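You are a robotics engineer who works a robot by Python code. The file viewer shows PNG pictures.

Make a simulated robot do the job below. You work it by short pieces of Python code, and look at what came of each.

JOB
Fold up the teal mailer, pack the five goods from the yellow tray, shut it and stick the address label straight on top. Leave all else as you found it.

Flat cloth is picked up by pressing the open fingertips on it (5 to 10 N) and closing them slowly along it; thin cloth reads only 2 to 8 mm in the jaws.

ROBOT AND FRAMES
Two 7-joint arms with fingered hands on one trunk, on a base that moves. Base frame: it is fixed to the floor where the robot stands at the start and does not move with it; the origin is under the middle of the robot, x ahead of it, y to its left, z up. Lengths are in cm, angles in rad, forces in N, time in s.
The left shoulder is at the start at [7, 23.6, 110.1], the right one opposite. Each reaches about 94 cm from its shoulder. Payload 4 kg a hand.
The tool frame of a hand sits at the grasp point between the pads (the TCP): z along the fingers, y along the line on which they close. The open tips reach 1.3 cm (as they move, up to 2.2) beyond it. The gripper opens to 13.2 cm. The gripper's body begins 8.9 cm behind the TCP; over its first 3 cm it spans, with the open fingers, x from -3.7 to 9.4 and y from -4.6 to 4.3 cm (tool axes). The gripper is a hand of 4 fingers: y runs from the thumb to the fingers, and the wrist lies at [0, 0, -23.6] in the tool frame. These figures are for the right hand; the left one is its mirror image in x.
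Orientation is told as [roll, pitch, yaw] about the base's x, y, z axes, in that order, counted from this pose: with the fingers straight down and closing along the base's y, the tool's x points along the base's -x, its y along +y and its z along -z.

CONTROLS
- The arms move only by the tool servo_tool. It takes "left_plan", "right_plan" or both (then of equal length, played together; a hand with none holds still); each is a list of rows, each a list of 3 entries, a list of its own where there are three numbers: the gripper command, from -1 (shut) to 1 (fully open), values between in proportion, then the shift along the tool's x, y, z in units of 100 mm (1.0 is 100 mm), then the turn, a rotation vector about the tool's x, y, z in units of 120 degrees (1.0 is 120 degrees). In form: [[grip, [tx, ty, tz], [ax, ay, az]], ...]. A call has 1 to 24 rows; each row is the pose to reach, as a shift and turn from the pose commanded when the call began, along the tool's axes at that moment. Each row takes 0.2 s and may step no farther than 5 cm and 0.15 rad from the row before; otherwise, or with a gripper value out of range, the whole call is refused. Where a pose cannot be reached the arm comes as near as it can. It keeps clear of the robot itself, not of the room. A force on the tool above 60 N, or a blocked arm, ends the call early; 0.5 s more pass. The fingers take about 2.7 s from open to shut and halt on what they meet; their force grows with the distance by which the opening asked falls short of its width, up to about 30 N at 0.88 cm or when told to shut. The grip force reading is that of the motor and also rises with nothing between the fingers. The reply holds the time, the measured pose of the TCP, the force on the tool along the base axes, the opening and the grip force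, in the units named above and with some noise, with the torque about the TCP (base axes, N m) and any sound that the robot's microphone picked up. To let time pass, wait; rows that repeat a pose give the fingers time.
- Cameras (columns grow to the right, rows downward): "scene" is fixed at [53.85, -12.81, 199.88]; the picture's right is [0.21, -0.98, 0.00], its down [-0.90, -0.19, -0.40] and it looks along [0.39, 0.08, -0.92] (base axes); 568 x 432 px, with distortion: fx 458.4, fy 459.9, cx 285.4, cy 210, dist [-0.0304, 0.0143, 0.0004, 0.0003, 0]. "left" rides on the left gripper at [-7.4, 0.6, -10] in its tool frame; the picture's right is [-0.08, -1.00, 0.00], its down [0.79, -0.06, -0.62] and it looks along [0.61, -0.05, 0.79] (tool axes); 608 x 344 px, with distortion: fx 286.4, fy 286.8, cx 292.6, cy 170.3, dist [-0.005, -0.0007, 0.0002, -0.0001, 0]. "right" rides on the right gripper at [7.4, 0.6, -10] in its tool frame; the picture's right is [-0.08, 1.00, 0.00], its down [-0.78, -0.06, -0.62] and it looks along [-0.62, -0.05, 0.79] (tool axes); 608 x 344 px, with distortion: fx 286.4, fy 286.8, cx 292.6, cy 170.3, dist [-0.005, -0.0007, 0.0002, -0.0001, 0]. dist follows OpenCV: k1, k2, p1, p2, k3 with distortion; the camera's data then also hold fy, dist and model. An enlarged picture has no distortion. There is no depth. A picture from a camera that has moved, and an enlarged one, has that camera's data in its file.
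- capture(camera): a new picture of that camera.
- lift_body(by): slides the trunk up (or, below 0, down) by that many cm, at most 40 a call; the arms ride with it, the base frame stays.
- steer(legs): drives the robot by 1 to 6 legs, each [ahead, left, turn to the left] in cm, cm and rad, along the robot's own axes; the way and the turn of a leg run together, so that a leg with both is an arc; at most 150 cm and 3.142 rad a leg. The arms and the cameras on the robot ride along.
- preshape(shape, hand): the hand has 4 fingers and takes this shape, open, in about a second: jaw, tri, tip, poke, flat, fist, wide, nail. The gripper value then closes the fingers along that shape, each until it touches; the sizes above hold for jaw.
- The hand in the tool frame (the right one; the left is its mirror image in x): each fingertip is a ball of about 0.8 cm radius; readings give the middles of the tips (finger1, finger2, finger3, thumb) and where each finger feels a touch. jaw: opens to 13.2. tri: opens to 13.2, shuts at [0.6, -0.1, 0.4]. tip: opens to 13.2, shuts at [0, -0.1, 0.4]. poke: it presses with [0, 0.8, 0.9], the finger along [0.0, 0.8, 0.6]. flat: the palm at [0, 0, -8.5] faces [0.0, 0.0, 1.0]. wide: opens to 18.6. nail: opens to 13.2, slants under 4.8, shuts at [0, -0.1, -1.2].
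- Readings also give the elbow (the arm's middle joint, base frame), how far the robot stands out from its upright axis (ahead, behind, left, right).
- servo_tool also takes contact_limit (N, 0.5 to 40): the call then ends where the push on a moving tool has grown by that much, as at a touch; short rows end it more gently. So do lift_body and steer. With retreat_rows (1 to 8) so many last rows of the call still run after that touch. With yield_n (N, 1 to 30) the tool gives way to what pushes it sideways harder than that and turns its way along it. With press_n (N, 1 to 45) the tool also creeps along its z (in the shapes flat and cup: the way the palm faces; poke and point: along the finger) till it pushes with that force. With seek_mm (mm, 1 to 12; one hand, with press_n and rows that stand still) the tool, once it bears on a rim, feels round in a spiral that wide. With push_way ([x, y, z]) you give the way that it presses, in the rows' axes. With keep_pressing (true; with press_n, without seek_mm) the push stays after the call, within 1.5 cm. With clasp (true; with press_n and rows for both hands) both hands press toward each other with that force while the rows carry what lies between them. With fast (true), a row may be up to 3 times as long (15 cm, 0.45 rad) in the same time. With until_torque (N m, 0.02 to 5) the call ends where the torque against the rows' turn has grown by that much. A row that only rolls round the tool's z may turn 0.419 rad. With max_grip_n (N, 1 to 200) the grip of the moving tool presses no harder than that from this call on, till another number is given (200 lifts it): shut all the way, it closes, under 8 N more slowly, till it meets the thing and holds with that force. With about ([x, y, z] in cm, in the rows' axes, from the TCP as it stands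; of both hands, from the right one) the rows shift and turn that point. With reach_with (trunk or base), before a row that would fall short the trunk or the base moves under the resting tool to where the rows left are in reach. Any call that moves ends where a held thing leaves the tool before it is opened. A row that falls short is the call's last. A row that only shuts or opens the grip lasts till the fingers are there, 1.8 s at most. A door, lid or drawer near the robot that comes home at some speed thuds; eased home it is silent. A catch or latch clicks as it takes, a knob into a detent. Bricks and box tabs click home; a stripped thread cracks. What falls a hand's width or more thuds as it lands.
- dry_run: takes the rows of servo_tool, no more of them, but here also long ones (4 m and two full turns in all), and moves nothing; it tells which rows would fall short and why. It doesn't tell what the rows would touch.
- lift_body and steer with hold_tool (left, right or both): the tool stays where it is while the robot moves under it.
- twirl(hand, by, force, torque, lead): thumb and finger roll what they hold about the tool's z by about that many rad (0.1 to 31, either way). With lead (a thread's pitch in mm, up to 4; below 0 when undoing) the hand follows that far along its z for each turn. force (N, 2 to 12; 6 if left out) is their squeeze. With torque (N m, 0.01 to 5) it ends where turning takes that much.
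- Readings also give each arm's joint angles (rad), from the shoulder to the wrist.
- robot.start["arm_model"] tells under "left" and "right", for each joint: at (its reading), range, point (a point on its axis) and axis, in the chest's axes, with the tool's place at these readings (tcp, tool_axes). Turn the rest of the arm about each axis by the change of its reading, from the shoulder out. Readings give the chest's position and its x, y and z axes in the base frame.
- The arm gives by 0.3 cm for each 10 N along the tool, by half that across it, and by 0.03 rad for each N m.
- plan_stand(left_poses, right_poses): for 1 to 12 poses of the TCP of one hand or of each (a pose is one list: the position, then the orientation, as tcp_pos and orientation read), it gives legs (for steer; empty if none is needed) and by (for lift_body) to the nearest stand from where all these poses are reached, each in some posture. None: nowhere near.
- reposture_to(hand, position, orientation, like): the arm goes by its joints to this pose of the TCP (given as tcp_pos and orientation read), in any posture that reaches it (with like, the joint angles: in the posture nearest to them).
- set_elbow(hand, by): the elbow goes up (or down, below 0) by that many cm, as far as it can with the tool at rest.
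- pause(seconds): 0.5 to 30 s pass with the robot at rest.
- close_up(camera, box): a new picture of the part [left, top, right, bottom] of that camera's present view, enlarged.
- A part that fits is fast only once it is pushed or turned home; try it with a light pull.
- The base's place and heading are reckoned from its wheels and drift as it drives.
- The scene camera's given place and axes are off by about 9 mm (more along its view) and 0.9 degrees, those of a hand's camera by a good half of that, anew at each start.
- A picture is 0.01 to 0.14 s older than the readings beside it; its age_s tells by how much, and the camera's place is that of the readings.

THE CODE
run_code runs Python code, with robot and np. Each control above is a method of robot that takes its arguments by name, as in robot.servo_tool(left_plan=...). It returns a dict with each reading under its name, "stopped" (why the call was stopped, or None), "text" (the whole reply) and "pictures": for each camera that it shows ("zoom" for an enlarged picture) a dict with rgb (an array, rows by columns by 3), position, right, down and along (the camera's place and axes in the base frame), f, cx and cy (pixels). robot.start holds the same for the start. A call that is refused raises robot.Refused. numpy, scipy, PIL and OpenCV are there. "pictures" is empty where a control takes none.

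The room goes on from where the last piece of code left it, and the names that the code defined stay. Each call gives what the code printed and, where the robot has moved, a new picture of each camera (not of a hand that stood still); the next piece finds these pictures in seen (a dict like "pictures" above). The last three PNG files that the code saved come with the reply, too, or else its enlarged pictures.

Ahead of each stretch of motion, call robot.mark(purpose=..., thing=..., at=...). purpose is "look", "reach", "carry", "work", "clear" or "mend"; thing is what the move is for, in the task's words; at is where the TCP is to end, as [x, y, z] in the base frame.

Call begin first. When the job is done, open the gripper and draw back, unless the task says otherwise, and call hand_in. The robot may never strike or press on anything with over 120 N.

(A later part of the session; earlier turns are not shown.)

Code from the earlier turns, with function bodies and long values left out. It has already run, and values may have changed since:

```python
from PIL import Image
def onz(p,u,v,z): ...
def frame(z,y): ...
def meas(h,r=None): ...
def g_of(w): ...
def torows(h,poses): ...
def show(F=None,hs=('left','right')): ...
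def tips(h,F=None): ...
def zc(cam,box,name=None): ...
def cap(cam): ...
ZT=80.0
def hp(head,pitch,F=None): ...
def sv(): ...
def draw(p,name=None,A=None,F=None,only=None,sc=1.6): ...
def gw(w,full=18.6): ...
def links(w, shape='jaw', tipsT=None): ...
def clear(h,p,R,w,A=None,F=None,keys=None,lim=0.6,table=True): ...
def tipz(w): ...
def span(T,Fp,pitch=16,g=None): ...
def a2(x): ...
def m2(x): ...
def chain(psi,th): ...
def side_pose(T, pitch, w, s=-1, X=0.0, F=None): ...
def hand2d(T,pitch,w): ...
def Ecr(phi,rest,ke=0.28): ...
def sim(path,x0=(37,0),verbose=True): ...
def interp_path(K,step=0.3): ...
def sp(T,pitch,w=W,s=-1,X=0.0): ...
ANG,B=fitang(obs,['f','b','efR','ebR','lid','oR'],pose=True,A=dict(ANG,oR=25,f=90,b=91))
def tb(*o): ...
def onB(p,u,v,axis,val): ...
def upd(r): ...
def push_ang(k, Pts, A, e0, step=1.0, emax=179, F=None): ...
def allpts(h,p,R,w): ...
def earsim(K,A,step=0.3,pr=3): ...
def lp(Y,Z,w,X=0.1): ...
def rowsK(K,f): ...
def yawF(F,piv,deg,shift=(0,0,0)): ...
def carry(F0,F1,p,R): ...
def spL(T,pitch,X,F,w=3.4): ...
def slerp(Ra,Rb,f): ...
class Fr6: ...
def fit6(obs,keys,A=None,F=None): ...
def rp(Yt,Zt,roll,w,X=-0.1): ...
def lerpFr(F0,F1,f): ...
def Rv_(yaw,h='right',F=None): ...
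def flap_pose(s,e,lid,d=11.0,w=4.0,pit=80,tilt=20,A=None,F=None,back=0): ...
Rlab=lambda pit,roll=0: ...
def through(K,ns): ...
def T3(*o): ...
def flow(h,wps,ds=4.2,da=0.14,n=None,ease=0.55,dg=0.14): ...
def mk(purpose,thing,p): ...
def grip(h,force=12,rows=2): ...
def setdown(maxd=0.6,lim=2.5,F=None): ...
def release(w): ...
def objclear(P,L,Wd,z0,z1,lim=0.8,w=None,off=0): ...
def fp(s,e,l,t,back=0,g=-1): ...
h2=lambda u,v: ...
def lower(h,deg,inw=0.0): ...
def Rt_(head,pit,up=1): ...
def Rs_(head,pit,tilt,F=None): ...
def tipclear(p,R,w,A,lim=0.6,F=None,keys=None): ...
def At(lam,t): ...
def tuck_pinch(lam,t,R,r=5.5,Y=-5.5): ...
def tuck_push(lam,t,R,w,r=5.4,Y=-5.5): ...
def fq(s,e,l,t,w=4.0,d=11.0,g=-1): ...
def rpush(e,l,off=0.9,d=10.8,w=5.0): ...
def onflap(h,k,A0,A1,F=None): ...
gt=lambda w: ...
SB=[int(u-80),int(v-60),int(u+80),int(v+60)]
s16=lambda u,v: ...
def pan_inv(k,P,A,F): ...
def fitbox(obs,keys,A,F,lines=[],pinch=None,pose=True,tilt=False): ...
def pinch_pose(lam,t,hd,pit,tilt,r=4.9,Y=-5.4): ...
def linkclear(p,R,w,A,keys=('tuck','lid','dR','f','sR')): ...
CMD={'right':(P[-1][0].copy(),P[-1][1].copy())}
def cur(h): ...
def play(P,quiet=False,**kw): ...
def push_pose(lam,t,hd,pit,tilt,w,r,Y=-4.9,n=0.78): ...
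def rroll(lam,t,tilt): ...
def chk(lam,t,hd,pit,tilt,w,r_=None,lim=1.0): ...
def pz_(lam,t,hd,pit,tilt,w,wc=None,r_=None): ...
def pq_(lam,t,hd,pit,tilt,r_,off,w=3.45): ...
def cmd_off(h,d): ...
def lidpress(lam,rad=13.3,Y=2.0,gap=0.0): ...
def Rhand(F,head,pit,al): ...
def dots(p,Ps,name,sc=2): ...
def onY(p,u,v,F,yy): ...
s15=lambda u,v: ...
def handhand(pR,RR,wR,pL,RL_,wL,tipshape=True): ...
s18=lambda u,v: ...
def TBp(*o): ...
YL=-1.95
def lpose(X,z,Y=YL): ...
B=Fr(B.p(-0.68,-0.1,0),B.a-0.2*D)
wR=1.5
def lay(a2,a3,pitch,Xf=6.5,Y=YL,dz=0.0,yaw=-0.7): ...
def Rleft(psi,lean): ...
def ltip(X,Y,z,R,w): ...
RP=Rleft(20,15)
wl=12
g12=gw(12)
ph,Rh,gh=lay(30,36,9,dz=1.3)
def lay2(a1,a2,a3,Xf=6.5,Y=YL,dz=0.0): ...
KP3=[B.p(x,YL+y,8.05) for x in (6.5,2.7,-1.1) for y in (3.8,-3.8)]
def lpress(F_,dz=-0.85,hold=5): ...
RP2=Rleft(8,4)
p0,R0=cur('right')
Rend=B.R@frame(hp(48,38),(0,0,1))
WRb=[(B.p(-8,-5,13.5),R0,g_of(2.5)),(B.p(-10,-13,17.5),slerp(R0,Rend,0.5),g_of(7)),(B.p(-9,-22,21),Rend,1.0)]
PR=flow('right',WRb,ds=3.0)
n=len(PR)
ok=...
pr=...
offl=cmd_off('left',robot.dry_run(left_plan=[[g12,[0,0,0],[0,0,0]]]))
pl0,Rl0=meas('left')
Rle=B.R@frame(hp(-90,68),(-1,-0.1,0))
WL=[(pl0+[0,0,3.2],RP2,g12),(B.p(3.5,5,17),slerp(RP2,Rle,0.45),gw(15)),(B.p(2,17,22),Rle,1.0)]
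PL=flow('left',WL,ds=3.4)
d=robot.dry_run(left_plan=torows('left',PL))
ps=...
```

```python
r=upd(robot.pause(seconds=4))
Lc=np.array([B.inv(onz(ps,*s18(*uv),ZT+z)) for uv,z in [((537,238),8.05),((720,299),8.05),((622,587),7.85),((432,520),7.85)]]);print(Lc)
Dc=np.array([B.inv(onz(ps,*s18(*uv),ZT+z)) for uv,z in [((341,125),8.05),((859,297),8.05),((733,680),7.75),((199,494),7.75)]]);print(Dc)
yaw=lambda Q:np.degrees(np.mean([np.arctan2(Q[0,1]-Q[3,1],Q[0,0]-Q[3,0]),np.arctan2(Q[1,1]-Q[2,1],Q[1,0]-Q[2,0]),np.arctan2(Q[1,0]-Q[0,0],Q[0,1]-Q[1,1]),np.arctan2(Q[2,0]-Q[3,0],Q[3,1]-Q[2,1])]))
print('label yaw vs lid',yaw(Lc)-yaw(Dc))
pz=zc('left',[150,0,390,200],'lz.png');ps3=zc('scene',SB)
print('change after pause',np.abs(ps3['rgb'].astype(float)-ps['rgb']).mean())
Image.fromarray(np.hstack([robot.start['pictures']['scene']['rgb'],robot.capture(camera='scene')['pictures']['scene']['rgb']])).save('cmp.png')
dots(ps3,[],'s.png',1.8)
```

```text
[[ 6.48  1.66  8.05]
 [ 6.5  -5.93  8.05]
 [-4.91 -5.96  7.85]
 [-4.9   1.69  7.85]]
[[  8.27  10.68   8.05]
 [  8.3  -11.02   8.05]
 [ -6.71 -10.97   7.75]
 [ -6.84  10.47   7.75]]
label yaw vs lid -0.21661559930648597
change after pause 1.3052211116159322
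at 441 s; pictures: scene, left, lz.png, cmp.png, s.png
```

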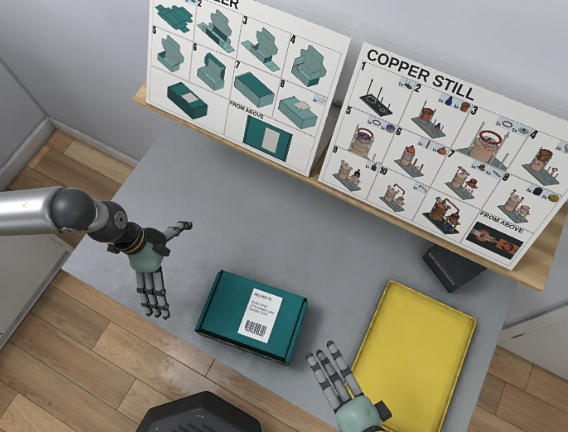

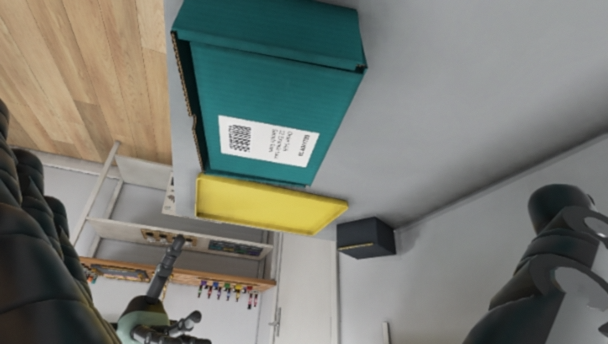

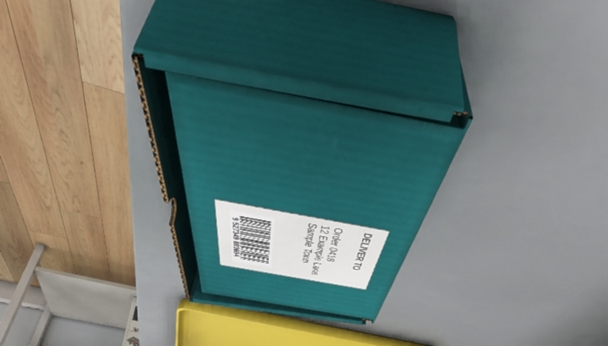

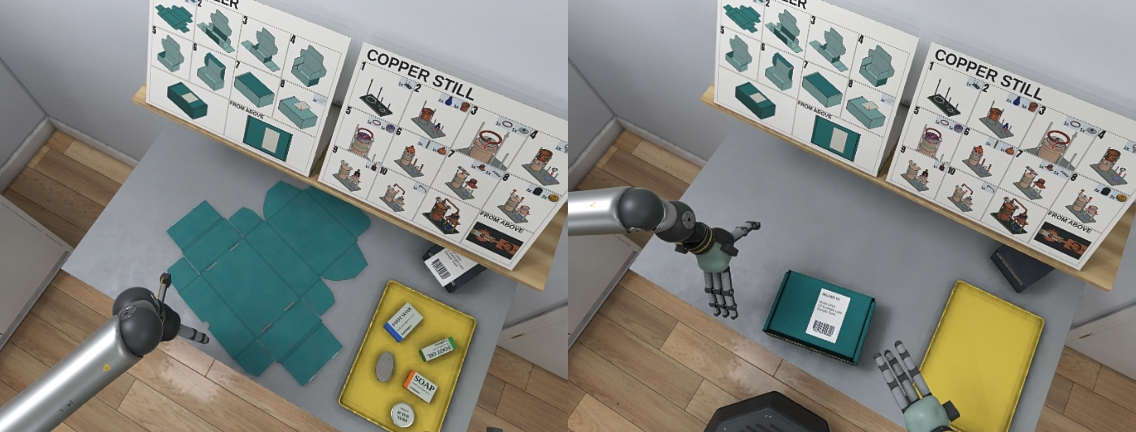

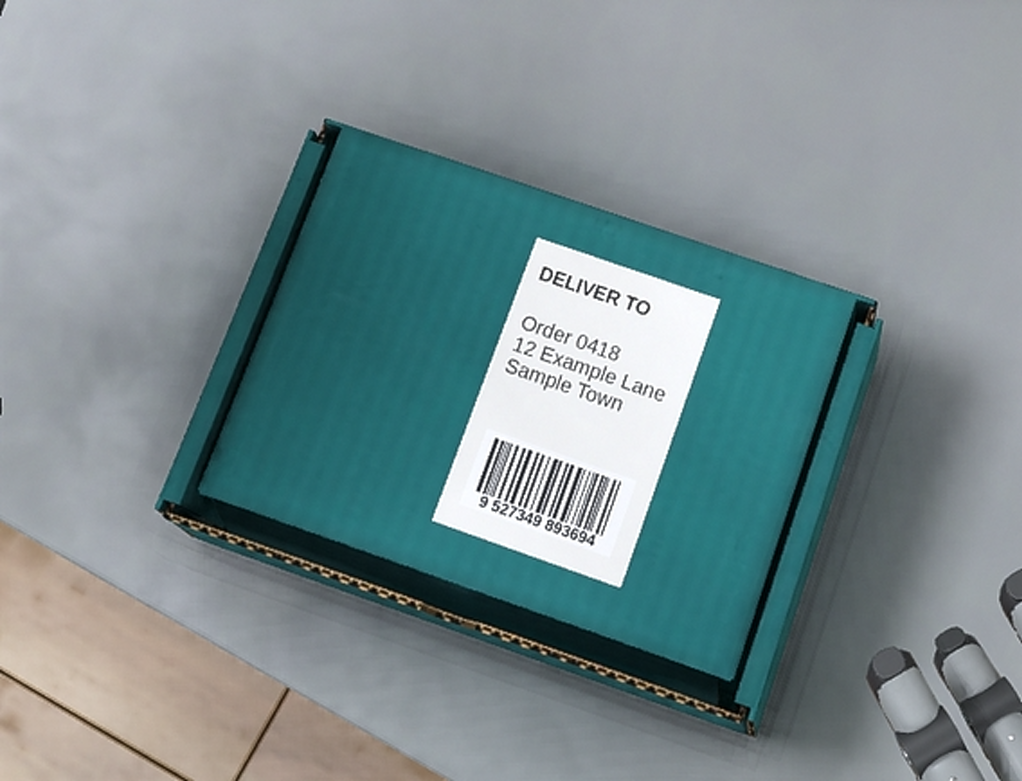

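Request:
hand_in()

```text
Handed in.
```

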